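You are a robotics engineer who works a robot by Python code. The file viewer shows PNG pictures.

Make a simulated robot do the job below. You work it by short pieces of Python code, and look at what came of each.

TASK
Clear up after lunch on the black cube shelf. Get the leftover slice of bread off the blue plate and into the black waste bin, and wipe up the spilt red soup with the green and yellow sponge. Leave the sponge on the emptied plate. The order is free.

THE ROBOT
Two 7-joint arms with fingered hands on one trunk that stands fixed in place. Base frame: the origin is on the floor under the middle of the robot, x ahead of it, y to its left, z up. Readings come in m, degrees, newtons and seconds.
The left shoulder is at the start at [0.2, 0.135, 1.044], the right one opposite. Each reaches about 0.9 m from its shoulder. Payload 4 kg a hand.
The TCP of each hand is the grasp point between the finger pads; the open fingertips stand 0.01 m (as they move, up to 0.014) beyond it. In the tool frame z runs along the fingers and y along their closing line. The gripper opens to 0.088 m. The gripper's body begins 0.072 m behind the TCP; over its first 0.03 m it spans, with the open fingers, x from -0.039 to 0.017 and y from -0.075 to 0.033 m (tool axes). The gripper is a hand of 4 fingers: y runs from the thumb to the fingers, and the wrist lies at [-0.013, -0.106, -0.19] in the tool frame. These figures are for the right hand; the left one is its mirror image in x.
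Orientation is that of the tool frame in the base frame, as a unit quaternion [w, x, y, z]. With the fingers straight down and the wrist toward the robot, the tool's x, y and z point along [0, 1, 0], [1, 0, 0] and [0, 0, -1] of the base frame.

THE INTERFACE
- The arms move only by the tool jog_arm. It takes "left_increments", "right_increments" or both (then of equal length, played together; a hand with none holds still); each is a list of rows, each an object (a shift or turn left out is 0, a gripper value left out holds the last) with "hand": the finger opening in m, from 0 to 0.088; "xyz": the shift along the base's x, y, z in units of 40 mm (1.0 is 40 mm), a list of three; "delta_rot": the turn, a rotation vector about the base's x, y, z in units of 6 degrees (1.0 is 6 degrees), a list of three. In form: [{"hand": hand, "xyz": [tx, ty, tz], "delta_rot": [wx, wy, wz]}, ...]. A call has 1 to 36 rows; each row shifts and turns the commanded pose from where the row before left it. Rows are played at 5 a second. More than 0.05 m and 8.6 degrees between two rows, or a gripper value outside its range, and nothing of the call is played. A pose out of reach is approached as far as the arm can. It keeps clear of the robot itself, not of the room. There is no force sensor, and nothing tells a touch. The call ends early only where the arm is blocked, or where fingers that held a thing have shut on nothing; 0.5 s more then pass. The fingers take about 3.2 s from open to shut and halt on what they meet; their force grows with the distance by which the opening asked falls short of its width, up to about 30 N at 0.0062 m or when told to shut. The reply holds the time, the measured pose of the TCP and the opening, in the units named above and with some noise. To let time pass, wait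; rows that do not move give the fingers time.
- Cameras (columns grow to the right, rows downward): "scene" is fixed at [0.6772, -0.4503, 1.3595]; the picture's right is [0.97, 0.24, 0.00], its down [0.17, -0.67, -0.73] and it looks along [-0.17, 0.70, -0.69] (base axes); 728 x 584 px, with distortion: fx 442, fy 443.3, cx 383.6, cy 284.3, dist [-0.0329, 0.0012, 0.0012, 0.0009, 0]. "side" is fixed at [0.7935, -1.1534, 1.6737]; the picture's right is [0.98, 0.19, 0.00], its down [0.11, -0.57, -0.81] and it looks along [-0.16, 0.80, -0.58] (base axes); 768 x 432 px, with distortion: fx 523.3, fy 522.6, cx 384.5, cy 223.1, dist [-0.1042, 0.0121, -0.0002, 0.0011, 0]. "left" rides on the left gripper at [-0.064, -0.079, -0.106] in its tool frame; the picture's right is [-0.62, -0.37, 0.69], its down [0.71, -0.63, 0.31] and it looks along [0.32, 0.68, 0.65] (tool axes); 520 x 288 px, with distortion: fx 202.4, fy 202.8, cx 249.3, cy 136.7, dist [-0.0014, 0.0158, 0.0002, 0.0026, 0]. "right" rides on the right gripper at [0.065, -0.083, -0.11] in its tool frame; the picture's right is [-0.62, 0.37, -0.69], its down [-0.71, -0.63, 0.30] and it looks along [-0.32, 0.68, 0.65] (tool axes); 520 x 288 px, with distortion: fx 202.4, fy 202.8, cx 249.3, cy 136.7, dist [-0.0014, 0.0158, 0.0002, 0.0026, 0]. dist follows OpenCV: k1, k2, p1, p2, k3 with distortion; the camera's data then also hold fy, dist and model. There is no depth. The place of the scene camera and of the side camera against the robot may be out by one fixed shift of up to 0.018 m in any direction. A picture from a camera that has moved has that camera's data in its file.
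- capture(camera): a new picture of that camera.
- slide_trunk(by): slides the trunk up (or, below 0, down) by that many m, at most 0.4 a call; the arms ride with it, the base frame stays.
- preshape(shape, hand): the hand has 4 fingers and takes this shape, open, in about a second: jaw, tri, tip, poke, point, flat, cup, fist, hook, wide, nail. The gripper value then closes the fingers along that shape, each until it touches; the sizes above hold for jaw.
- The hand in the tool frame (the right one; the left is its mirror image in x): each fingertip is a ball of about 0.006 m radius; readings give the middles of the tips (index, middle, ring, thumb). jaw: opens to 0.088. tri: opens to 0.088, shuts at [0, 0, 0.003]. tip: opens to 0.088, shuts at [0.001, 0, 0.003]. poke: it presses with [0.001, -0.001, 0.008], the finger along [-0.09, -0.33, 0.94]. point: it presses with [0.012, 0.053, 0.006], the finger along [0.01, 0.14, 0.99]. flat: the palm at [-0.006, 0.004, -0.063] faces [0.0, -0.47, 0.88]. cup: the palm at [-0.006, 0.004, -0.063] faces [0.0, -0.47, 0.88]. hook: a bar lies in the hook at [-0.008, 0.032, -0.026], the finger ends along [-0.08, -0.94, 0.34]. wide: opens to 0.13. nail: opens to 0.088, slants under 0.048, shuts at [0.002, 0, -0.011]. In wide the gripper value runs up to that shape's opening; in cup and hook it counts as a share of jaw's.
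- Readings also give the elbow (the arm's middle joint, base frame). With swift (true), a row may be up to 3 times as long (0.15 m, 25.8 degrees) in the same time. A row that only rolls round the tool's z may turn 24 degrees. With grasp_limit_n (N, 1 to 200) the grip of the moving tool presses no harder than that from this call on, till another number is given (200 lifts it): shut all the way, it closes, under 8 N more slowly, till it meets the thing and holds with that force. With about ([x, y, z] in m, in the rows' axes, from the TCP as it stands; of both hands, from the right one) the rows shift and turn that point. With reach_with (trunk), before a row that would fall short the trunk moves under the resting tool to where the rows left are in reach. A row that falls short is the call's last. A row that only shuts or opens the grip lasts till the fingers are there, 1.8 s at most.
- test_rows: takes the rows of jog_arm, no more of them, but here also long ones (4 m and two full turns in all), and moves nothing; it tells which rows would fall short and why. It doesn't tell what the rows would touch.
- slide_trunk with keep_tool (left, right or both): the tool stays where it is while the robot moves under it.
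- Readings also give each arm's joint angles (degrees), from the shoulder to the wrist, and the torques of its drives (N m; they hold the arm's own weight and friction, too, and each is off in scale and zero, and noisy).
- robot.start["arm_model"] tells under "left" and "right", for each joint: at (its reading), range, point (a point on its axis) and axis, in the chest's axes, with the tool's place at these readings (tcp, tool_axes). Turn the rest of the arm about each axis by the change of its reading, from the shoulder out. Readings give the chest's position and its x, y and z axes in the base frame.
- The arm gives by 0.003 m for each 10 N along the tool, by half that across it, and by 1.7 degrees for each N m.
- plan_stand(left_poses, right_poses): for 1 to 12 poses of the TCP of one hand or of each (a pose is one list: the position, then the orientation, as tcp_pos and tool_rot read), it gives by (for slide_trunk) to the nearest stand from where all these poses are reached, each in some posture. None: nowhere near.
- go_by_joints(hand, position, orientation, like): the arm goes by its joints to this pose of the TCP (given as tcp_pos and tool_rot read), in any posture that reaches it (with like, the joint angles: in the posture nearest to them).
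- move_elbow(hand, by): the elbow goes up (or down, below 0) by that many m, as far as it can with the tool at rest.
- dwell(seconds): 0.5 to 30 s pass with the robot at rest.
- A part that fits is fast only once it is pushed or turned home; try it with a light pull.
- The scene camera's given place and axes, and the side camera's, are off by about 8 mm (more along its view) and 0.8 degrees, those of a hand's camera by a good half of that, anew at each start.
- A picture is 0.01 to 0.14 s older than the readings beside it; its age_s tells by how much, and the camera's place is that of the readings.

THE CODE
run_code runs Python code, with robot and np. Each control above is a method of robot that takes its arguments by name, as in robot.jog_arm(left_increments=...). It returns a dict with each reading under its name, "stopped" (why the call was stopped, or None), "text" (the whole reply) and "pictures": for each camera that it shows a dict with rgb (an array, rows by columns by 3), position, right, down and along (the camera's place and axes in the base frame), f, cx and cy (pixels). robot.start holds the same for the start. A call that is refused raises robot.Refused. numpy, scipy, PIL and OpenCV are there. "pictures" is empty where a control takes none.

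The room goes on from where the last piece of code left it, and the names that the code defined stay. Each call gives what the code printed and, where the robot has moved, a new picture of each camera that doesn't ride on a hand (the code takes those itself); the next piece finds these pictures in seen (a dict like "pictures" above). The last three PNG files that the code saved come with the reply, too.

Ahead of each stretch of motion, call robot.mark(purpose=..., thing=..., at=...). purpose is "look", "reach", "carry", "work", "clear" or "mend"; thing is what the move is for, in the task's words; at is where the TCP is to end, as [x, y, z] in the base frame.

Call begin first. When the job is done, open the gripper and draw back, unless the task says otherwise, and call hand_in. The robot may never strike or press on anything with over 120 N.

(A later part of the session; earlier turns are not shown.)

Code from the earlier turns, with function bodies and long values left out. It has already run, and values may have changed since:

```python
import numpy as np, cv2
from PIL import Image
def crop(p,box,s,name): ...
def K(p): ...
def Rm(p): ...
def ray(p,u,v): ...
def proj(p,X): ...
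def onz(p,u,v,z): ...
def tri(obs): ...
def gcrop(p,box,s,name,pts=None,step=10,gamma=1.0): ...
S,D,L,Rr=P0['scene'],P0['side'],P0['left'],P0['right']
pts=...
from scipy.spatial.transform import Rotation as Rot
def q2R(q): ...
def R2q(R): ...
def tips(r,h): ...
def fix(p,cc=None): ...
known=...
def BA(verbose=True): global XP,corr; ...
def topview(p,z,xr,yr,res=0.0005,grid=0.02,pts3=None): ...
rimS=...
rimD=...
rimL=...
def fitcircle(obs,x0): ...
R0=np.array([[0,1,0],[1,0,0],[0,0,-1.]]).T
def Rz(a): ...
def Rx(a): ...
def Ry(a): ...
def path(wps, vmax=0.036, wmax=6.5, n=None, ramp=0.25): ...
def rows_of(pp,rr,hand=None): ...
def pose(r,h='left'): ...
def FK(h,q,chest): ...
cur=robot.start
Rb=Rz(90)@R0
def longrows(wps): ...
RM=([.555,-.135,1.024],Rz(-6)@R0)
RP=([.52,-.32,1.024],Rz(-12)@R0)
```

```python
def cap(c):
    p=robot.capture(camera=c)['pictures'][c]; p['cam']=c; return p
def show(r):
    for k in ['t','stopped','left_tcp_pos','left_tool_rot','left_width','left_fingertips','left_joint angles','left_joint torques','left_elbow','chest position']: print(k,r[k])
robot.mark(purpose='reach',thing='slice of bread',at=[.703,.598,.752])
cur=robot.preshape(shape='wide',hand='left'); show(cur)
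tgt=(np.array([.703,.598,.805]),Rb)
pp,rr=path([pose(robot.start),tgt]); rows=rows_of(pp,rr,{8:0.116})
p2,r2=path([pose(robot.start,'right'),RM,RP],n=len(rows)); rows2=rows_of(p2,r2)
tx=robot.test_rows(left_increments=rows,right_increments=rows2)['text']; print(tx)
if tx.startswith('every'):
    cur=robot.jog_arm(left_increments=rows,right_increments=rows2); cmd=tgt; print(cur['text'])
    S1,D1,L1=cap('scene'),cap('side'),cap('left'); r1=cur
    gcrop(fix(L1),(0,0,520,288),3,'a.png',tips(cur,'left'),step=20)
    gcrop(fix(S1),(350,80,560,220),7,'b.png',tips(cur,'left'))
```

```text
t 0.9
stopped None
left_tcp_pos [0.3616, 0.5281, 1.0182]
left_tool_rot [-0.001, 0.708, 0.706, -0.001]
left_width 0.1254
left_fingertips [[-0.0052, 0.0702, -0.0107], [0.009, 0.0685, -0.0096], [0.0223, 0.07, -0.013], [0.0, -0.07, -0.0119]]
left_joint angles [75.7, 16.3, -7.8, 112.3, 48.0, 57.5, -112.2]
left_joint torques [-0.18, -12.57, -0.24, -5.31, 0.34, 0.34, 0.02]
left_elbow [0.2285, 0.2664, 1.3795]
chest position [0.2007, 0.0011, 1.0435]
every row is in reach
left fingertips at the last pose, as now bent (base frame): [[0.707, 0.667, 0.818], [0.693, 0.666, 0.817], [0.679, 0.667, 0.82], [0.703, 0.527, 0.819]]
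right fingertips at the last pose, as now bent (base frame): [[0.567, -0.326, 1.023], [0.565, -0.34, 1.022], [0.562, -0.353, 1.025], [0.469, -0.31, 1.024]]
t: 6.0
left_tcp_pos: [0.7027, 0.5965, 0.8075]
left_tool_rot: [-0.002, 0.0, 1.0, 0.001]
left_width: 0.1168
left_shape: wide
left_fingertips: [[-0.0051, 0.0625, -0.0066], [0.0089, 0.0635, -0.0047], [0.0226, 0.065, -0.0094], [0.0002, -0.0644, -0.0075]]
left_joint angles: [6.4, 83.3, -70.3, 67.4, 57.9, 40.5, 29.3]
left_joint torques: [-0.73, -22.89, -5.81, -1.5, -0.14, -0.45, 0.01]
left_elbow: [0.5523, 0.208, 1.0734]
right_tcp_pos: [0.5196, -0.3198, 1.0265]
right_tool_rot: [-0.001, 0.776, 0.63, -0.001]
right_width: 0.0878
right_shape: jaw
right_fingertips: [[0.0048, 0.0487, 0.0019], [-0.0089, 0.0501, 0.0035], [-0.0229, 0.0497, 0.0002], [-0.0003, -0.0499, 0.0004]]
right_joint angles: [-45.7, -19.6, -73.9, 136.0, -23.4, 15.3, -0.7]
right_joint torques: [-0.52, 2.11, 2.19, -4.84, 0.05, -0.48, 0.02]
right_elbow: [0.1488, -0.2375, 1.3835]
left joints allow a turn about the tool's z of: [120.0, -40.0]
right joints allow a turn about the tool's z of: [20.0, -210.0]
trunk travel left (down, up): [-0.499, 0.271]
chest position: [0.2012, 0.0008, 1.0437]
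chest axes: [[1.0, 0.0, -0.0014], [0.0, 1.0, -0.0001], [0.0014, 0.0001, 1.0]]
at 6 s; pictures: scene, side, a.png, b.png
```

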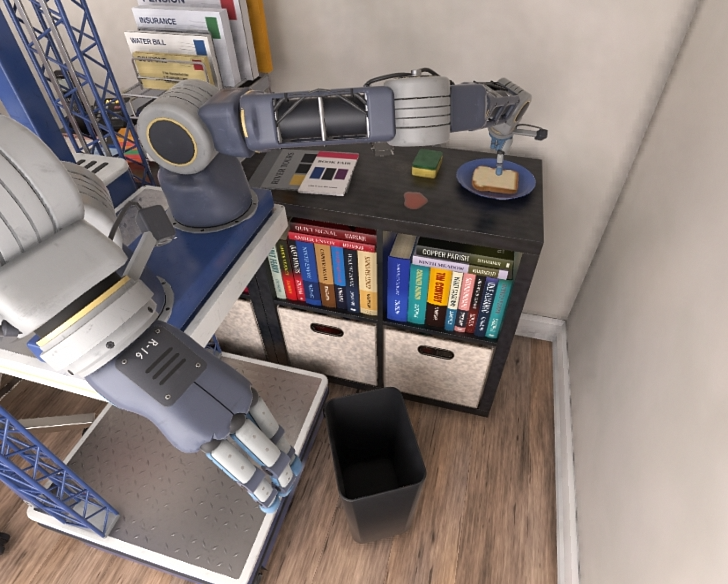

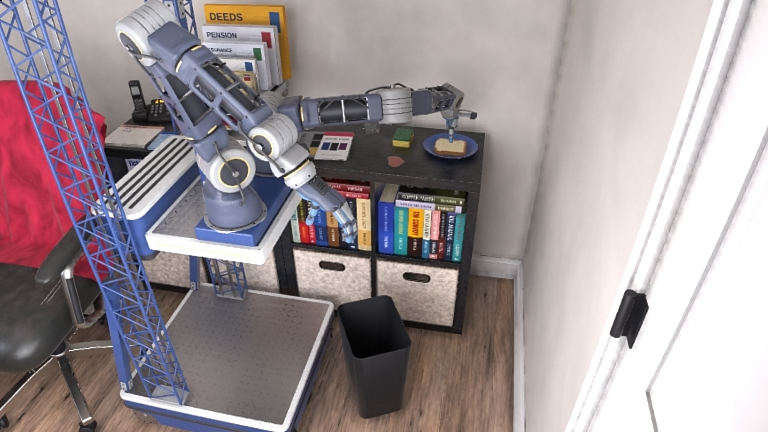

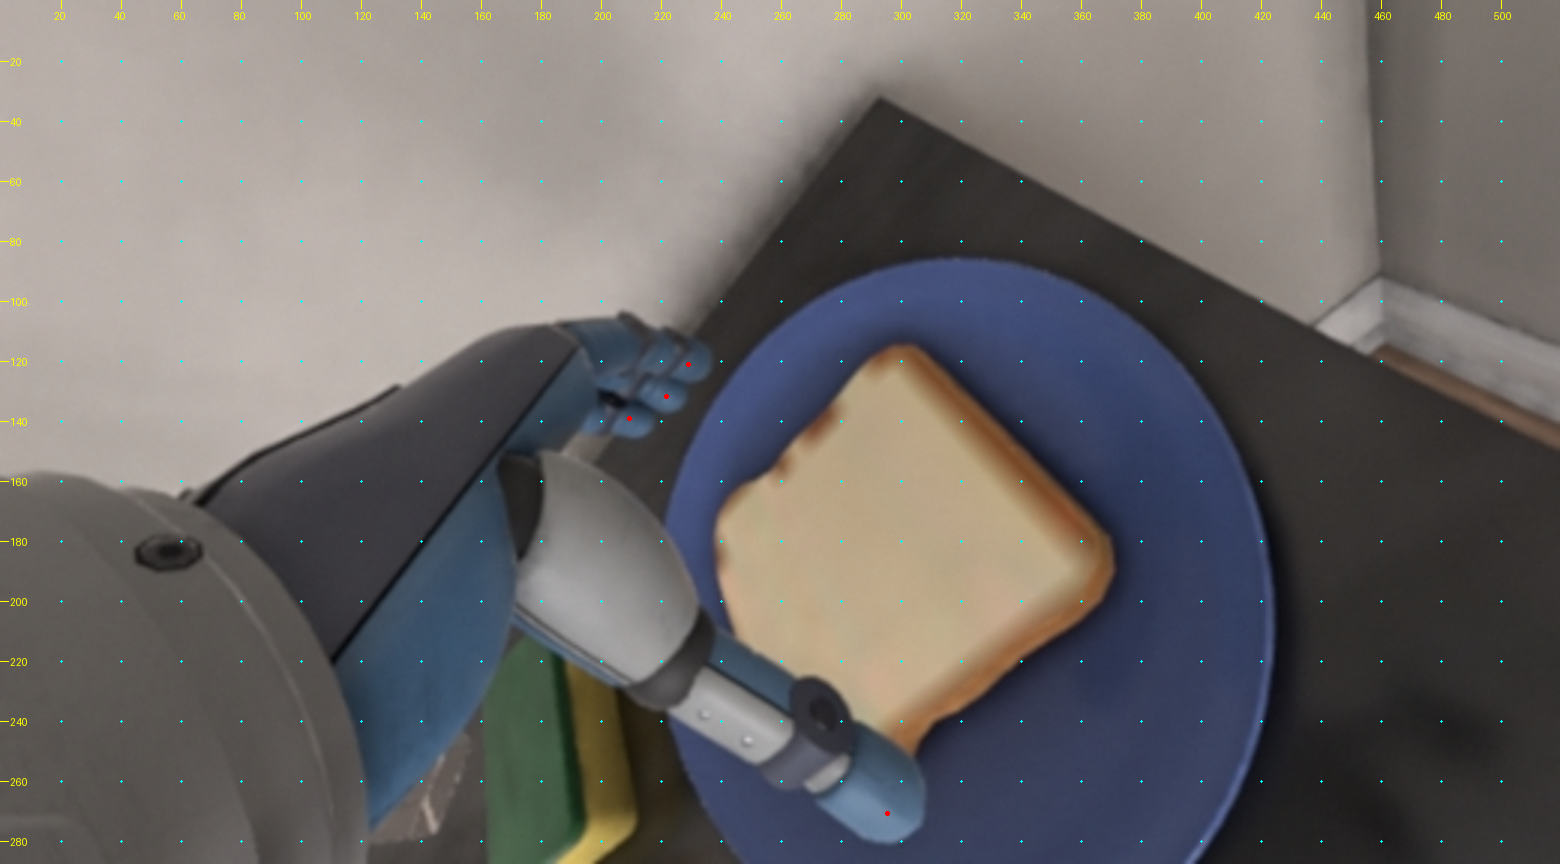

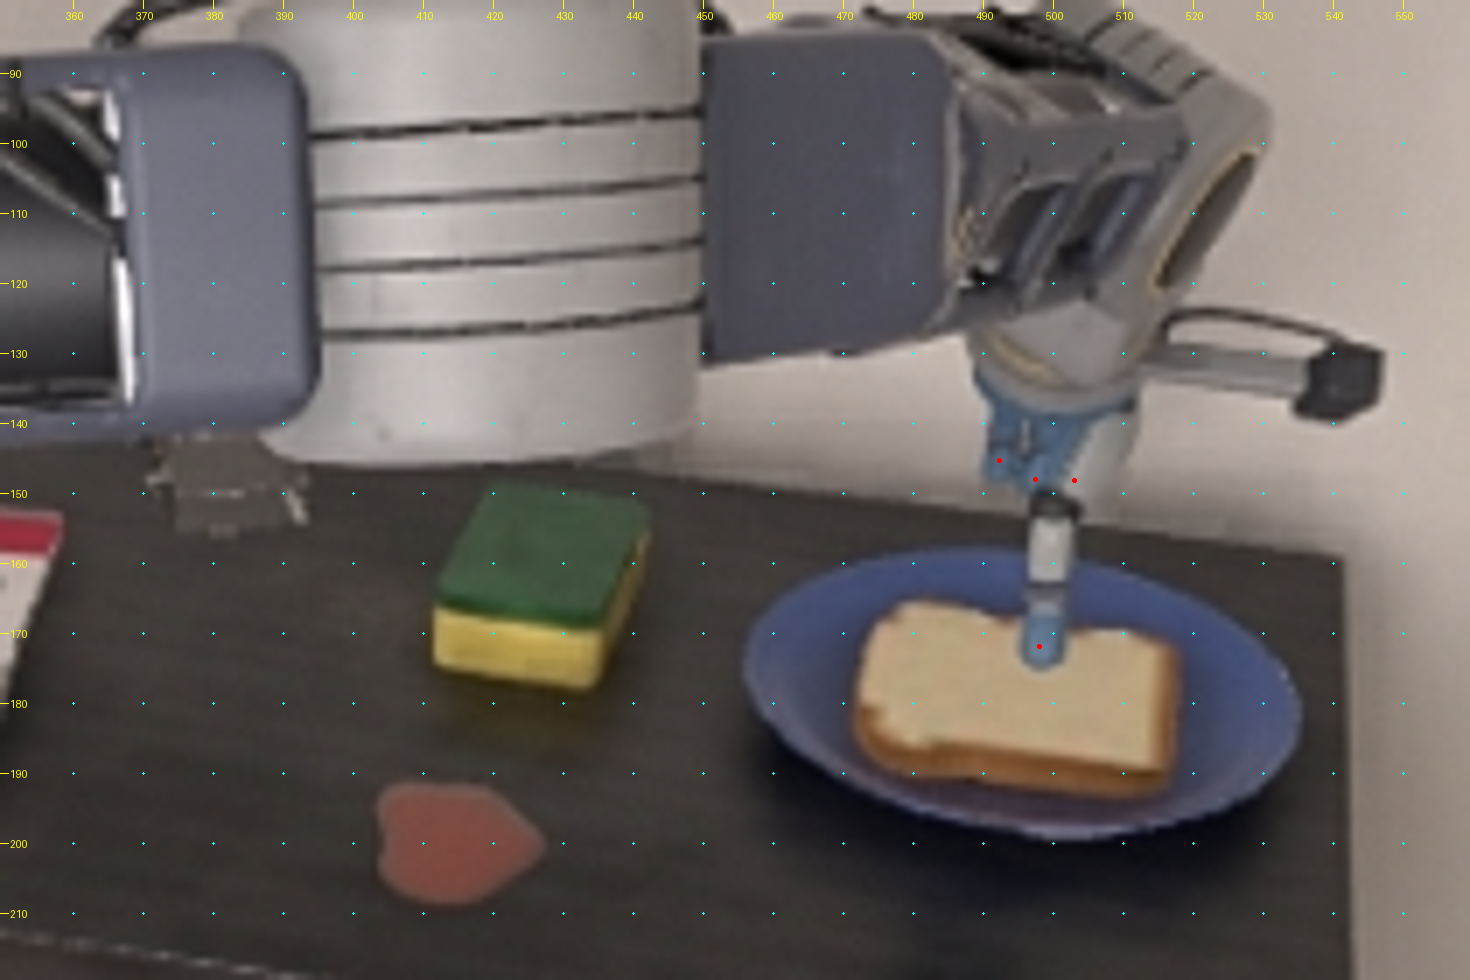

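```python
T1=tips(r1,'left')
known+=[(S1,T1[3],498.3,172.3,1),(S1,T1[2],492.3,145.5,1),(L1,T1[0],229.5,120.5,1.5),(L1,T1[1],221.5,130.8,1.5),(L1,T1[2],210.3,139,1.5),(L1,T1[3],295,269,2.5)]
pts['shelfBR'].append((L1,292.7,31.3))
BA()
rimL1=[(320,85.5),(280,94.5),(240,127),(222,165),(360,93.5),(400,130),(420,173),(424.5,210),(415,259),(400,283),(222,240),(240,279)]
print(fitcircle([(S,rimS),(D,rimD),(L,rimL),(L1,rimL1)],[.71,.6,.76,.09]))
Image.fromarray(np.hstack([topview(p,0.7615,(.59,.83),(.48,.72),.0004,pts3=T1) for p in (S,L,L1)])).save('a.png')
gcrop(fix(L1),(200,70,440,288),5,'b.png',gamma=.6)
gcrop(fix(L),(215,215,320,288),10,'c.png')
```

```text
chi2 34.589301534913176 121
scene [-0.0074  0.005   0.0233] [0.2739 0.0259 0.3331]
side [-0.0019  0.0039  0.0236] [ 0.2486 -0.1232 -0.091 ]
left [-0.0001 -0.0024 -0.0103] [ 0.0723 -0.0072  0.1129]
right [ 0.0006  0.0012 -0.0001] [ 0.2088 -0.1575  0.073 ]
shelfFR [0.8213 0.3852 0.7424] [0.0017 0.0022 0.0017] [[-0.1, 0.2], [-0.0, -0.4], [-0.4, -0.1]]
shelfBR [0.8205 0.7711 0.7425] [0.0012 0.0032 0.002 ] [[-0.3, 0.0], [-0.5, -0.2], [0.2, -0.2]]
spFR [0.5478 0.5883 0.7745] [0.0019 0.0026 0.0019] [[-0.1, -0.0], [-0.7, 0.7], [-0.7, -0.3]]
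spFL [0.4829 0.5919 0.7745] [0.0018 0.0025 0.0019] [[0.4, -0.4], [0.0, 0.2], [0.3, 0.1]]
spBR [0.5519 0.6809 0.7745] [0.002  0.0031 0.0019] [[-0.1, 0.2], [-0.2, 0.0], [-0.4, -0.2]]
spBL [0.4867 0.6823 0.7745] [0.0019 0.003  0.0019] [[-0.2, 0.1], [0.1, 0.1], [-0.1, 0.0]]
spFLb [0.4851 0.5901 0.7427] [0.0018 0.0026 0.0018] [[0.2, -0.0], [0.1, 0.1], [0.2, 0.2]]
brFR [0.754  0.5522 0.7618] [0.0022 0.0034 0.0028] [[-0.3, 0.4], [-0.1, -0.0], [-0.6, -0.2]]
brBR [0.7541 0.6462 0.7623] [0.0024 0.0039 0.003 ] [[-0.1, 0.2], [-0.2, 0.1], [-0.4, -0.1]]
spill_tip [0.5472 0.4803 0.7429] [0.0018 0.0023 0.0018] [[-0.1, 0.4], [0.1, 0.2], [-0.1, 0.3]]
shelfFRb [0.8214 0.3857 0.0003] [0.0024 0.0026 0.0019] [[-0.3, 0.1], [-0.4, 0.3], [0.3, -0.6]]
boxFRb [0.7814 0.3852 0.0408] [0.0029 0.0047 0.0069] [[0.4, -0.1], [-0.0, -0.1], [-0.2, 0.5]]
magFR [0.3442 0.4419 0.7532] [0.0011 0.0015 0.0016] [[0.1, 0.1], [0.2, -0.2], [0.1, 0.1]]
purFR [0.3244 0.5086 0.7533] [0.0011 0.0016 0.0017] [[0.2, 0.0], [0.1, 0.0]]
purBR [0.3195 0.5613 0.7532] [0.0012 0.0018 0.0018] [[0.2, -0.2], [0.1, 0.0]]
purBL [0.2928 0.5589 0.7531] [0.0012 0.0018 0.0018] [[-0.1, -0.2], [0.2, 0.0], [0.0, -0.0]]
purFL [0.298  0.5059 0.7531] [0.0011 0.0016 0.0017] [[0.0, -0.0], [0.4, -0.3], [0.1, 0.0]]
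bluFR [0.2618 0.4968 0.7534] [0.0011 0.0016 0.0017] [[0.4, 0.2], [0.3, 0.0], [0.1, 0.1]]
blkFR [0.2936 0.4984 0.7532] [0.0011 0.0016 0.0018] [[0.1, 0.0], [0.0, 0.0]]
blkBL [0.2609 0.5557 0.7532] [0.0012 0.0018 0.0018] [[0.0, -0.0], [0.0, 0.0]]
binBR [0.5455 0.1898 0.3593] [0.003  0.0037 0.0068] [[-0.7, 0.2], [-0.5, -0.5], [0.7, -0.4], [-0.3, 0.5]]
binFR [ 0.6579 -0.02    0.3582] [0.0032 0.0036 0.0061] [[0.7, -0.5], [0.7, 0.4], [-0.6, 0.7], [0.4, -0.1]]
binFL [ 0.4997 -0.1075  0.3651] [0.0035 0.0044 0.009 ] [[0.5, -0.4], [0.6, 0.4], [0.1, 1.2]]
binBL [0.3871 0.1017 0.3643] [0.0031 0.0046 0.0092] [[0.2, 0.2], [0.3, -0.2], [-0.1, 0.2]]
(array([0.6988, 0.6021, 0.762 , 0.1009]), np.float64(0.0017286035776905866))
at 6 s; pictures: a.png, b.png, c.png
```

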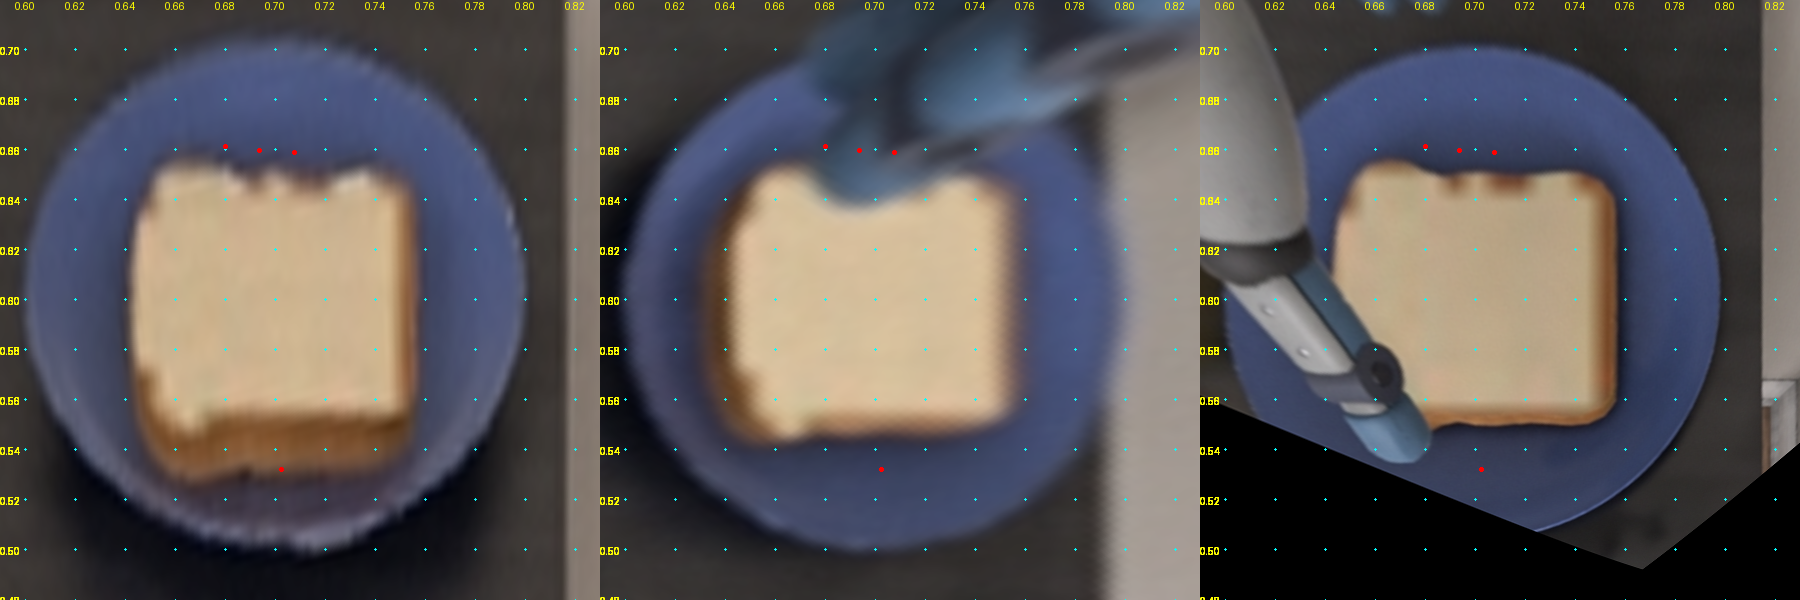

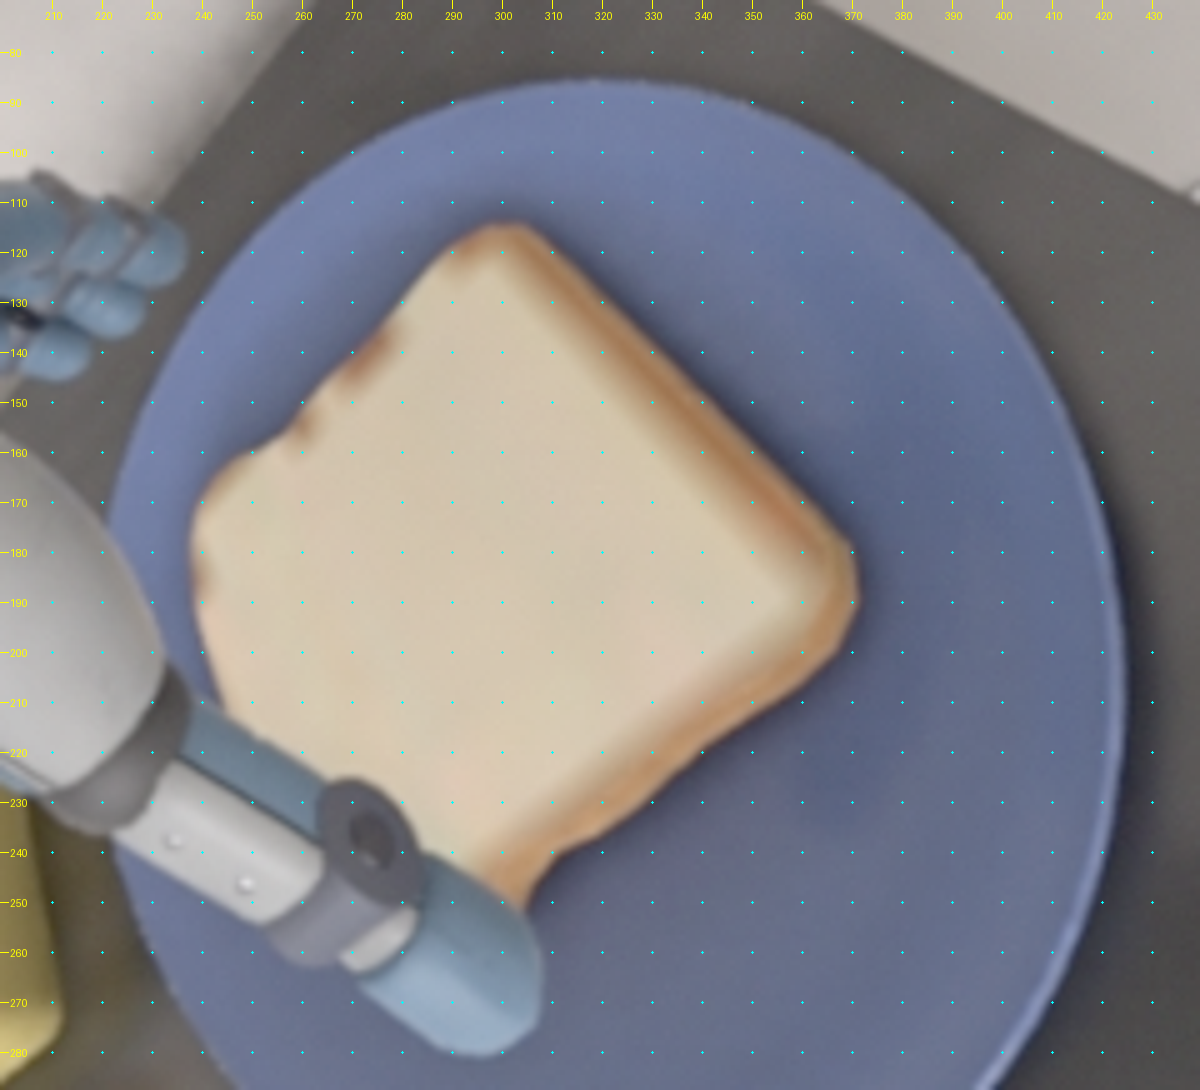

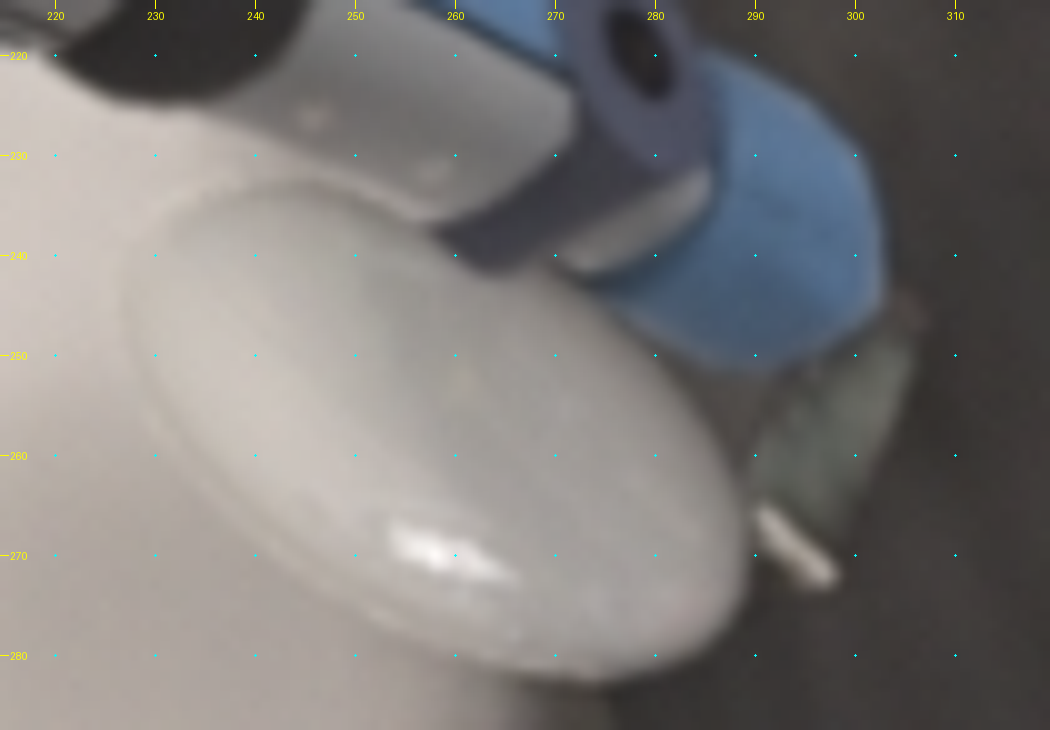

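```python
def go(wps,hand=None,n=None,vmax=.036,wmax=6.5,ramp=.25,extra=None,start=None,**kw):
    global cur
    pp,rr=path([start or pose(cur)]+wps,n=n,vmax=vmax,wmax=wmax,ramp=ramp); rows=rows_of(pp,rr,hand)+(extra or [])
    tx=robot.test_rows(left_increments=rows)['text']
    if not tx.startswith('every'): print('NOT MOVED',tx); return None
    cur=robot.jog_arm(left_increments=rows,**kw); show(cur); return cur
go([([.7035,.6025,.7545],Rb)],n=5)
S2,L2=cap('scene'),cap('left'); r2_=cur; print(tips(cur,'left'))
gcrop(fix(L2),(100,0,520,288),3,'a.png',tips(cur,'left'),step=20)
gcrop(fix(S2),(440,130,560,220),10,'b.png',tips(cur,'left'))
Image.fromarray(np.hstack([topview(p,0.7615,(.59,.83),(.48,.72),.0004,pts3=tips(cur,'left')) for p in (L1,L2)])).save('c.png')
```

```text
t 7.4
stopped None
left_tcp_pos [0.7032, 0.6034, 0.7533]
left_tool_rot [-0.002, 0.0, 1.0, 0.001]
left_width 0.1168
left_fingertips [[-0.0051, 0.0625, -0.0066], [0.0089, 0.0635, -0.0047], [0.0226, 0.065, -0.0094], [0.0002, -0.0644, -0.0075]]
left_joint angles [8.7, 88.4, -68.0, 63.5, 58.4, 37.5, 32.2]
left_joint torques [-0.74, -23.37, -5.76, -1.45, -0.05, -0.53, 0.04]
left_elbow [0.5499, 0.2251, 1.0424]
chest position [0.2012, 0.0008, 1.0437]
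[[0.7083 0.6659 0.76  ]
 [0.6943 0.6669 0.7582]
 [0.6806 0.6684 0.7629]
 [0.703  0.539  0.7607]]
at 7 s; pictures: scene, side, a.png, b.png, c.png
```

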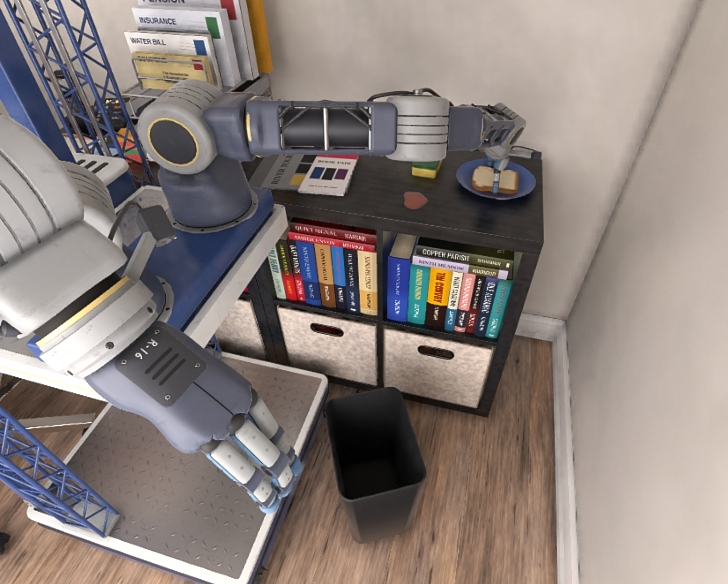

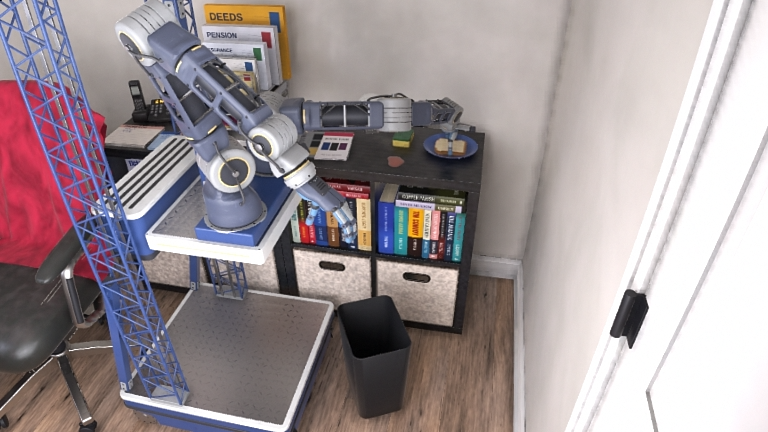

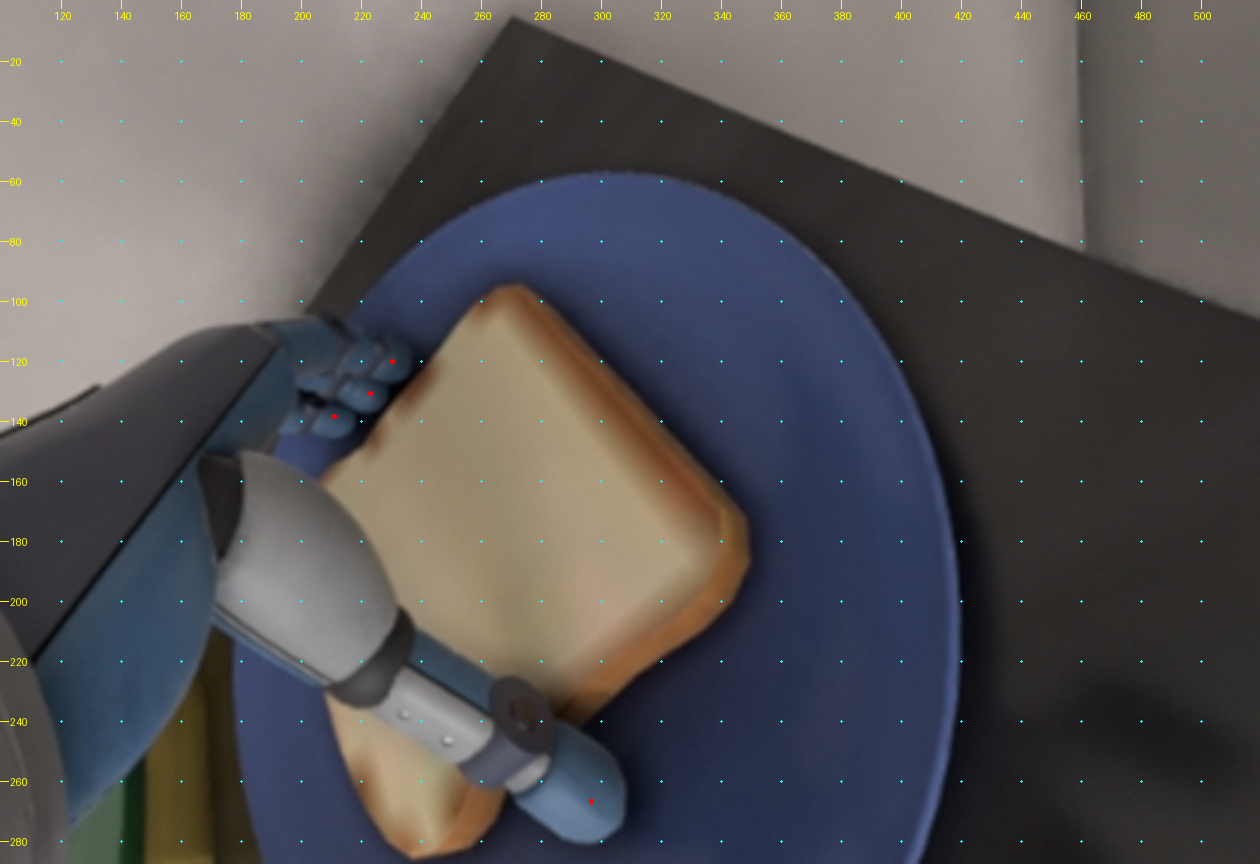

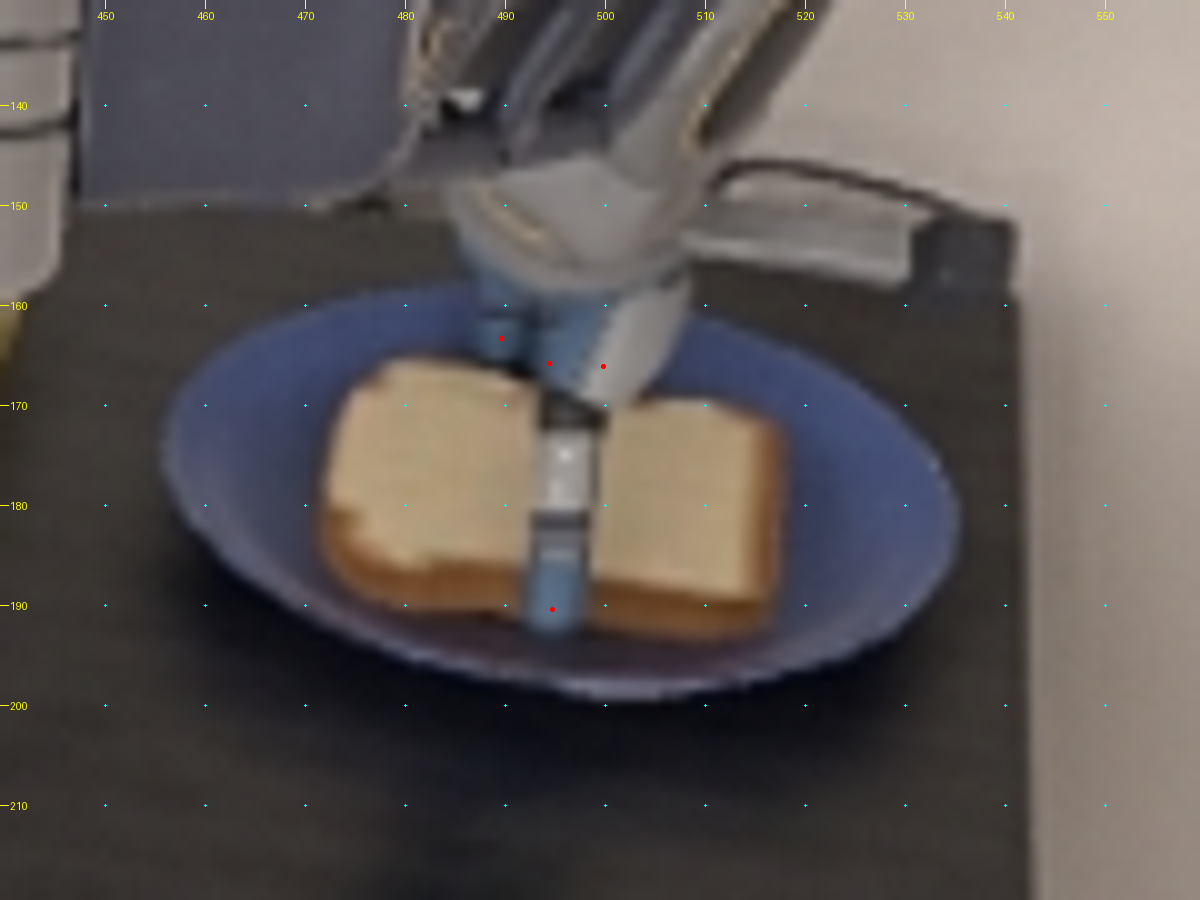

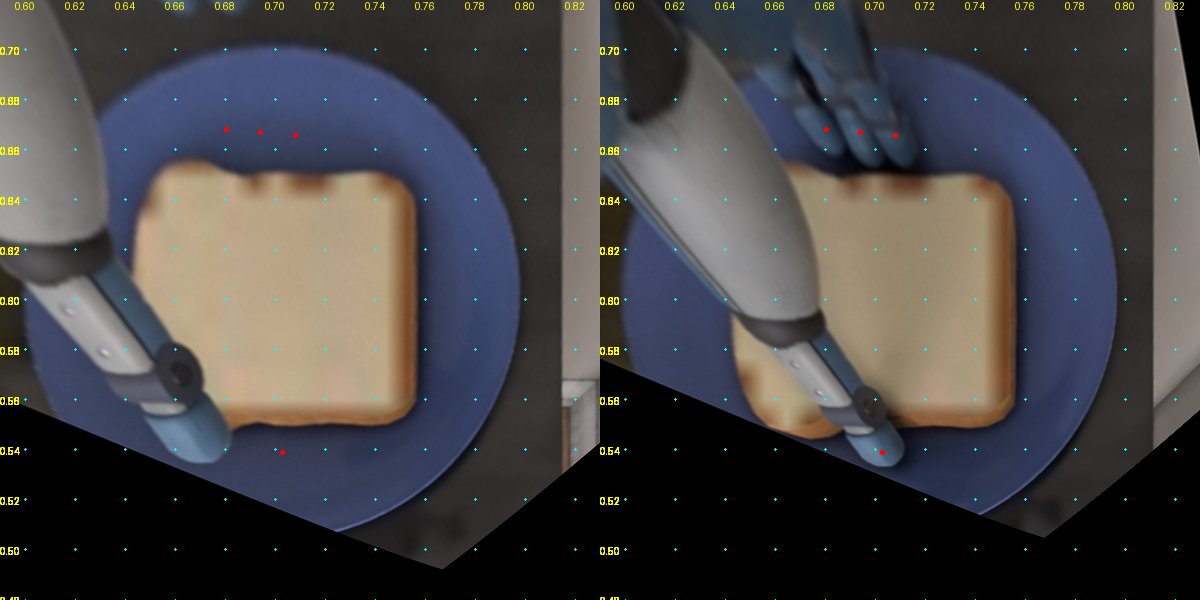

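```python
cur=robot.jog_arm(left_increments=[{'hand':0.0}],grasp_limit_n=8); show(cur)
S3,L3=cap('scene'),cap('left'); print(tips(cur,'left'))
gcrop(fix(L3),(100,0,520,288),3,'a.png',tips(cur,'left'),step=20)
gcrop(fix(S3),(440,130,560,220),10,'b.png',tips(cur,'left'))
```

```text
t 11.6
stopped None
left_tcp_pos [0.7059, 0.6033, 0.7589]
left_tool_rot [0.0, 0.001, 1.0, -0.002]
left_width 0.077
left_fingertips [[-0.0049, 0.0436, 0.0044], [0.0091, 0.0518, 0.0026], [0.0228, 0.0449, 0.0005], [0.0001, -0.0371, 0.0035]]
left_joint angles [8.8, 87.8, -68.0, 63.4, 58.3, 38.0, 32.0]
left_joint torques [1.45, -17.56, -3.18, -1.16, -0.06, -0.09, -0.07]
left_elbow [0.5504, 0.2248, 1.0461]
chest position [0.2008, -0.0013, 1.0444]
[[0.7109 0.6469 0.7543]
 [0.6969 0.6551 0.7561]
 [0.6832 0.6482 0.7582]
 [0.7057 0.5662 0.7555]]
at 12 s; pictures: scene, side, a.png, b.png
```

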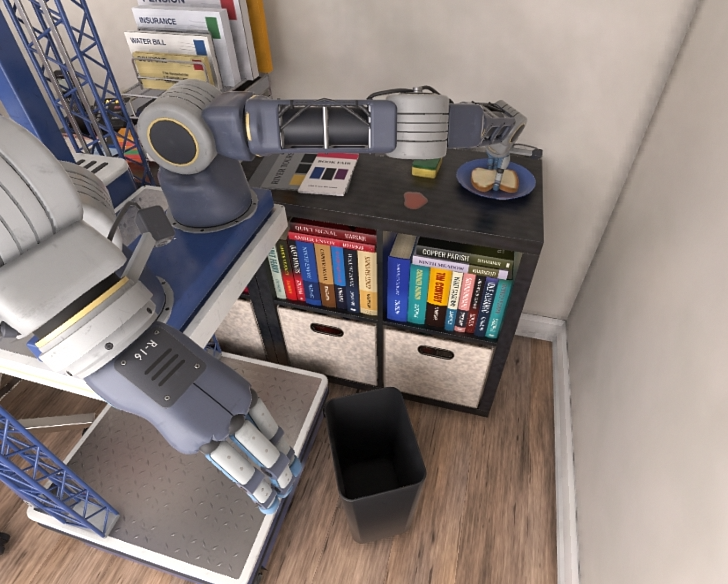

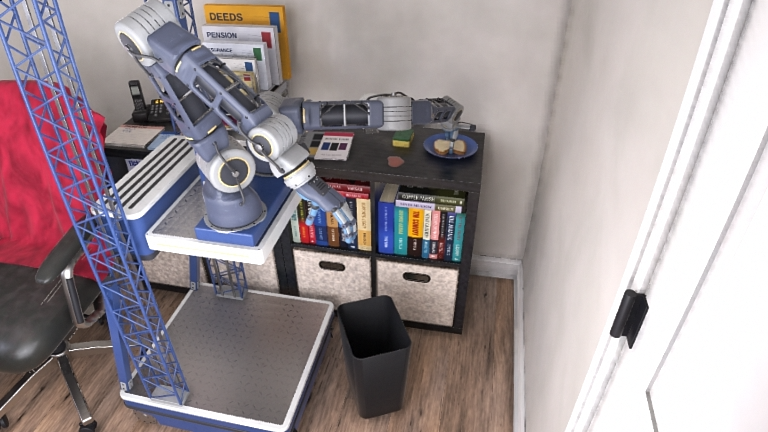

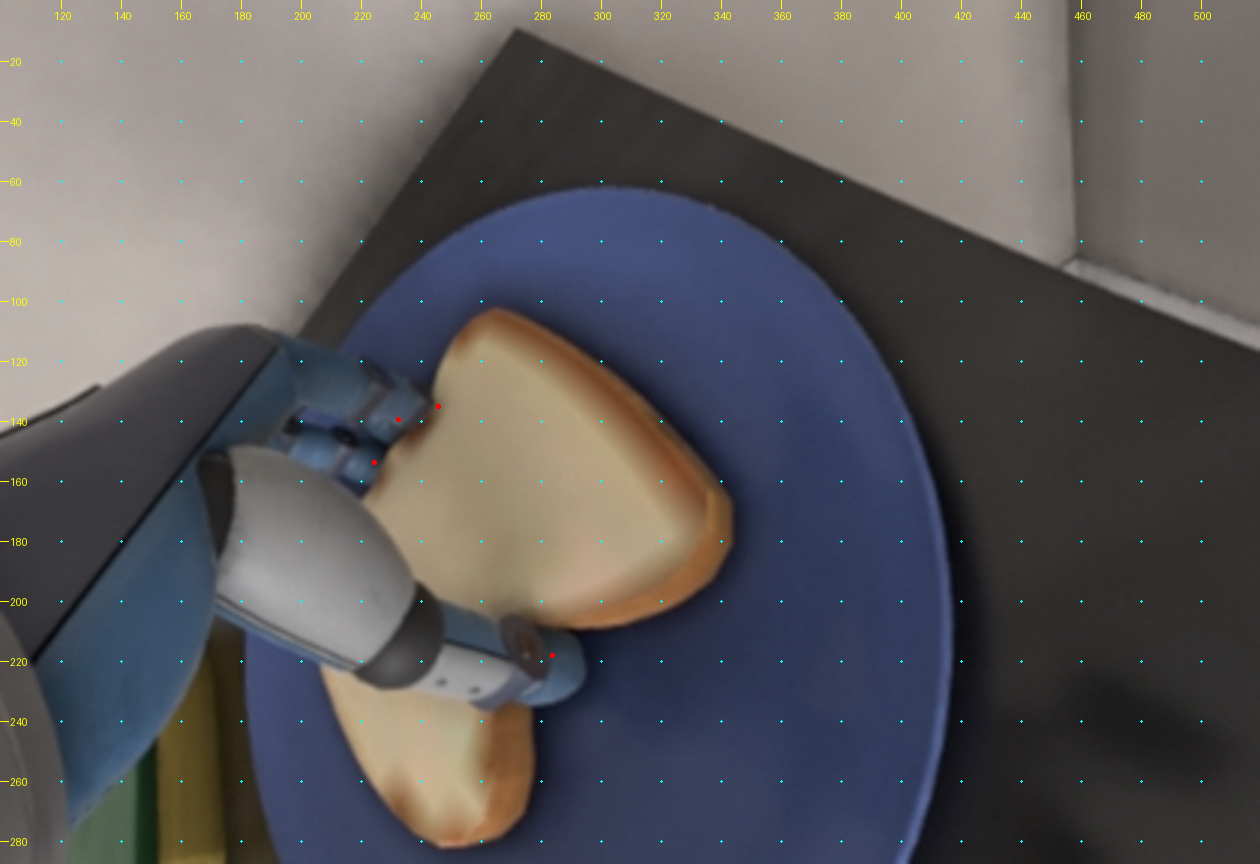

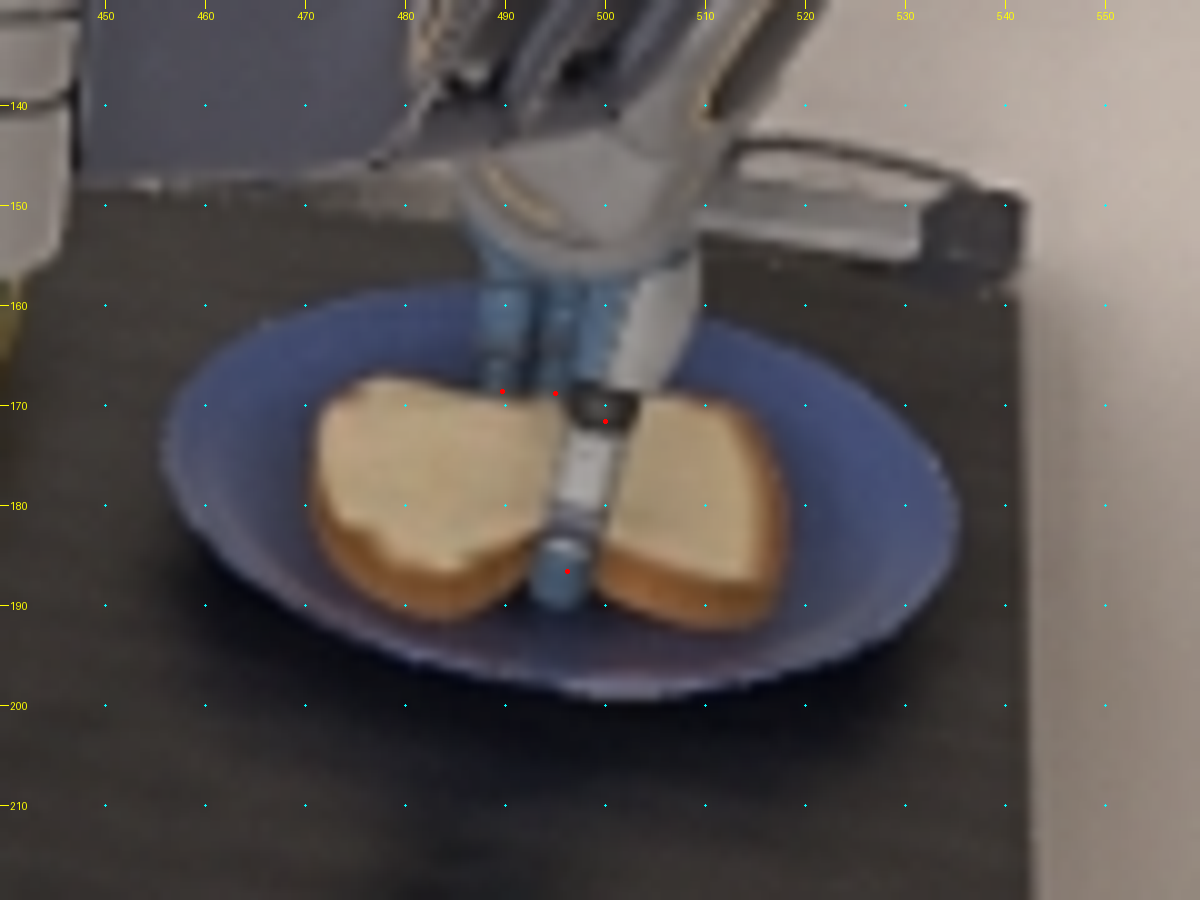

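```python
robot.mark(purpose='carry',thing='slice of bread',at=[.523,.041,.40])
go([([.7035,.602,.785],Rb),([.699,.585,.815],Rb)],hand={0:0.066},n=7,start=pose(r2_),ramp=.35)
S4,L4=cap('scene'),cap('left'); print(tips(cur,'left'))
gcrop(fix(L4),(100,0,520,288),3,'a.png',tips(cur,'left'),step=20)
gcrop(fix(S4),(440,120,560,210),10,'b.png',tips(cur,'left'))
```

```text
t 13.4
stopped None
left_tcp_pos [0.6982, 0.5846, 0.8171]
left_tool_rot [0.003, -0.001, 1.0, 0.0]
left_width 0.067
left_fingertips [[-0.0046, 0.0392, 0.0031], [0.0086, 0.0398, 0.0035], [0.0232, 0.0386, -0.0003], [-0.0001, -0.0392, 0.002]]
left_joint angles [4.0, 81.2, -69.9, 72.0, 58.7, 39.4, 27.2]
left_joint torques [-0.36, -21.3, -6.31, -2.12, -0.16, -0.4, 0.07]
left_elbow [0.557, 0.1938, 1.0873]
chest position [0.2011, -0.001, 1.0445]
[[0.7027 0.6238 0.814 ]
 [0.6895 0.6244 0.8135]
 [0.6749 0.6232 0.8173]
 [0.6984 0.5454 0.8151]]
at 13 s; pictures: scene, side, a.png, b.png
```

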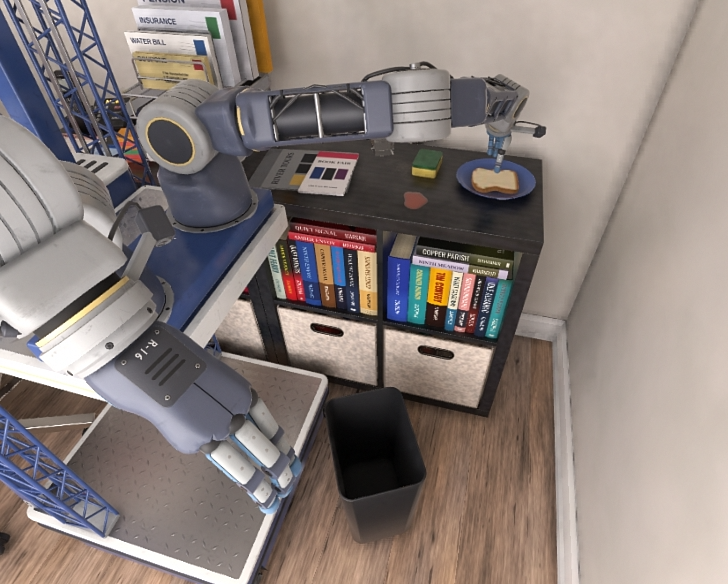

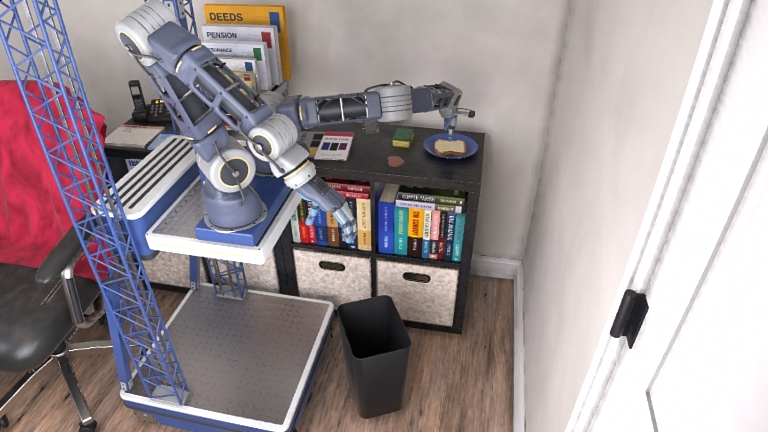

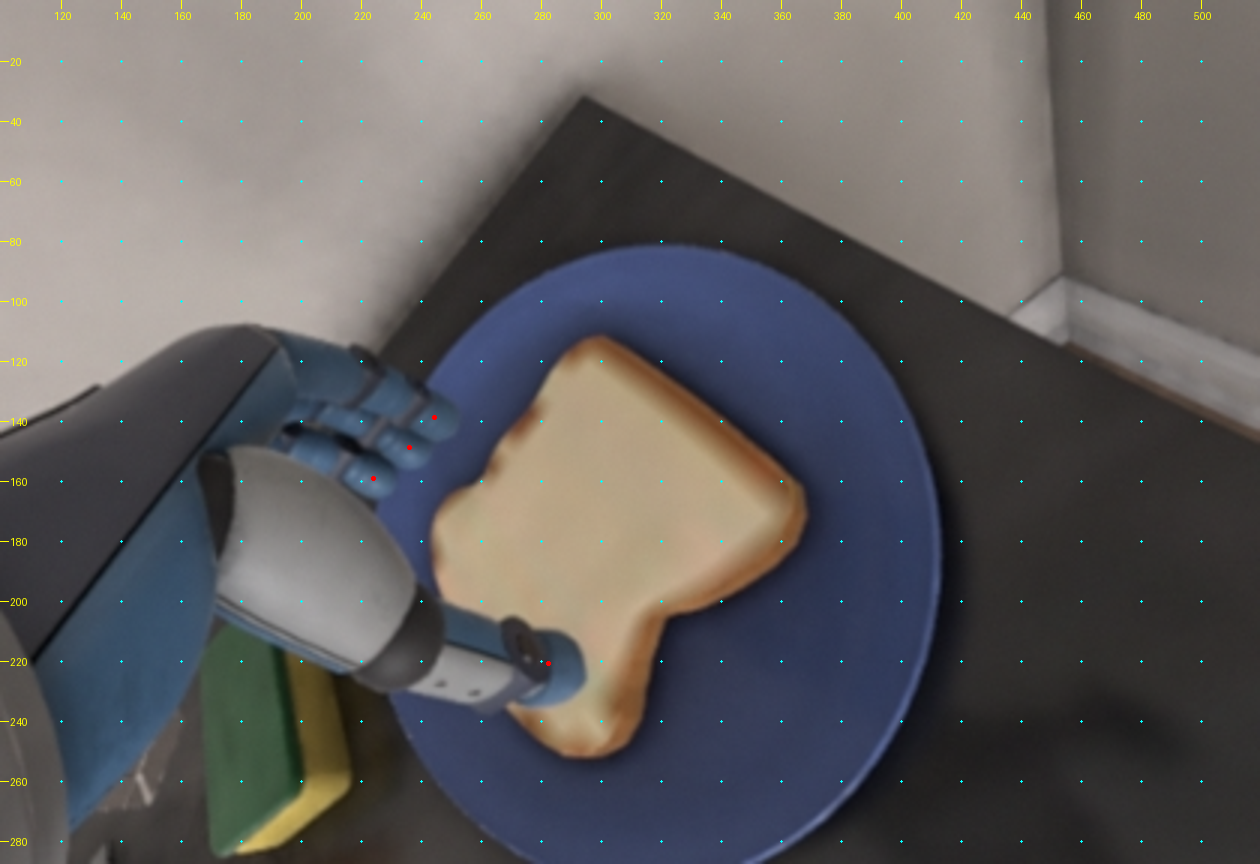

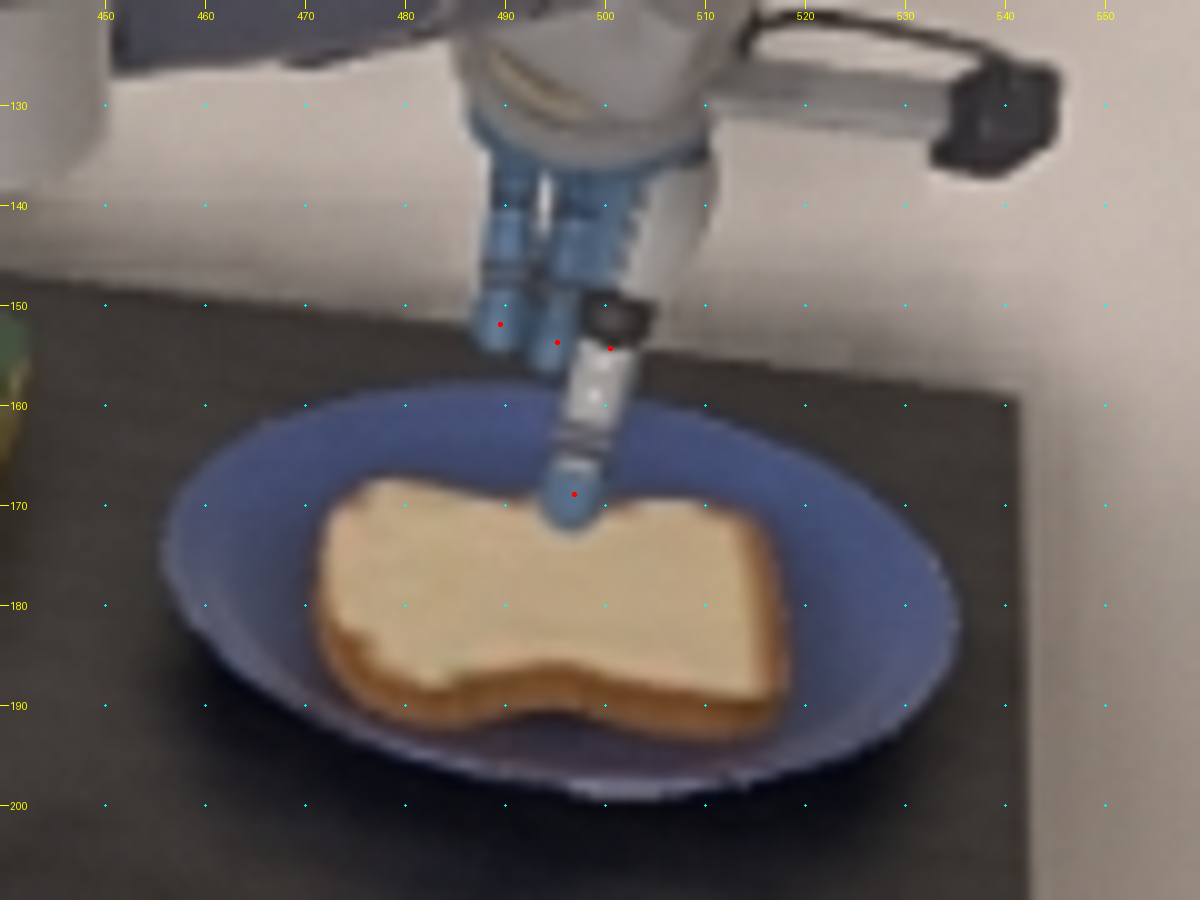

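```python
r4=cur
L5=cap('left'); S5=cap('scene')
Image.fromarray(np.hstack([topview(p,0.7615,(.59,.83),(.48,.72),.0004) for p in (L3,L4,L5)])).save('a.png')
Image.fromarray(np.hstack([topview(p,0.7615,(.59,.83),(.48,.72),.0004) for p in (S2,S3,S5)])).save('b.png')
gcrop(fix(L3),(180,100,350,288),7,'c.png',gamma=.6)
```

```text
at 13 s; pictures: a.png, b.png, c.png
```

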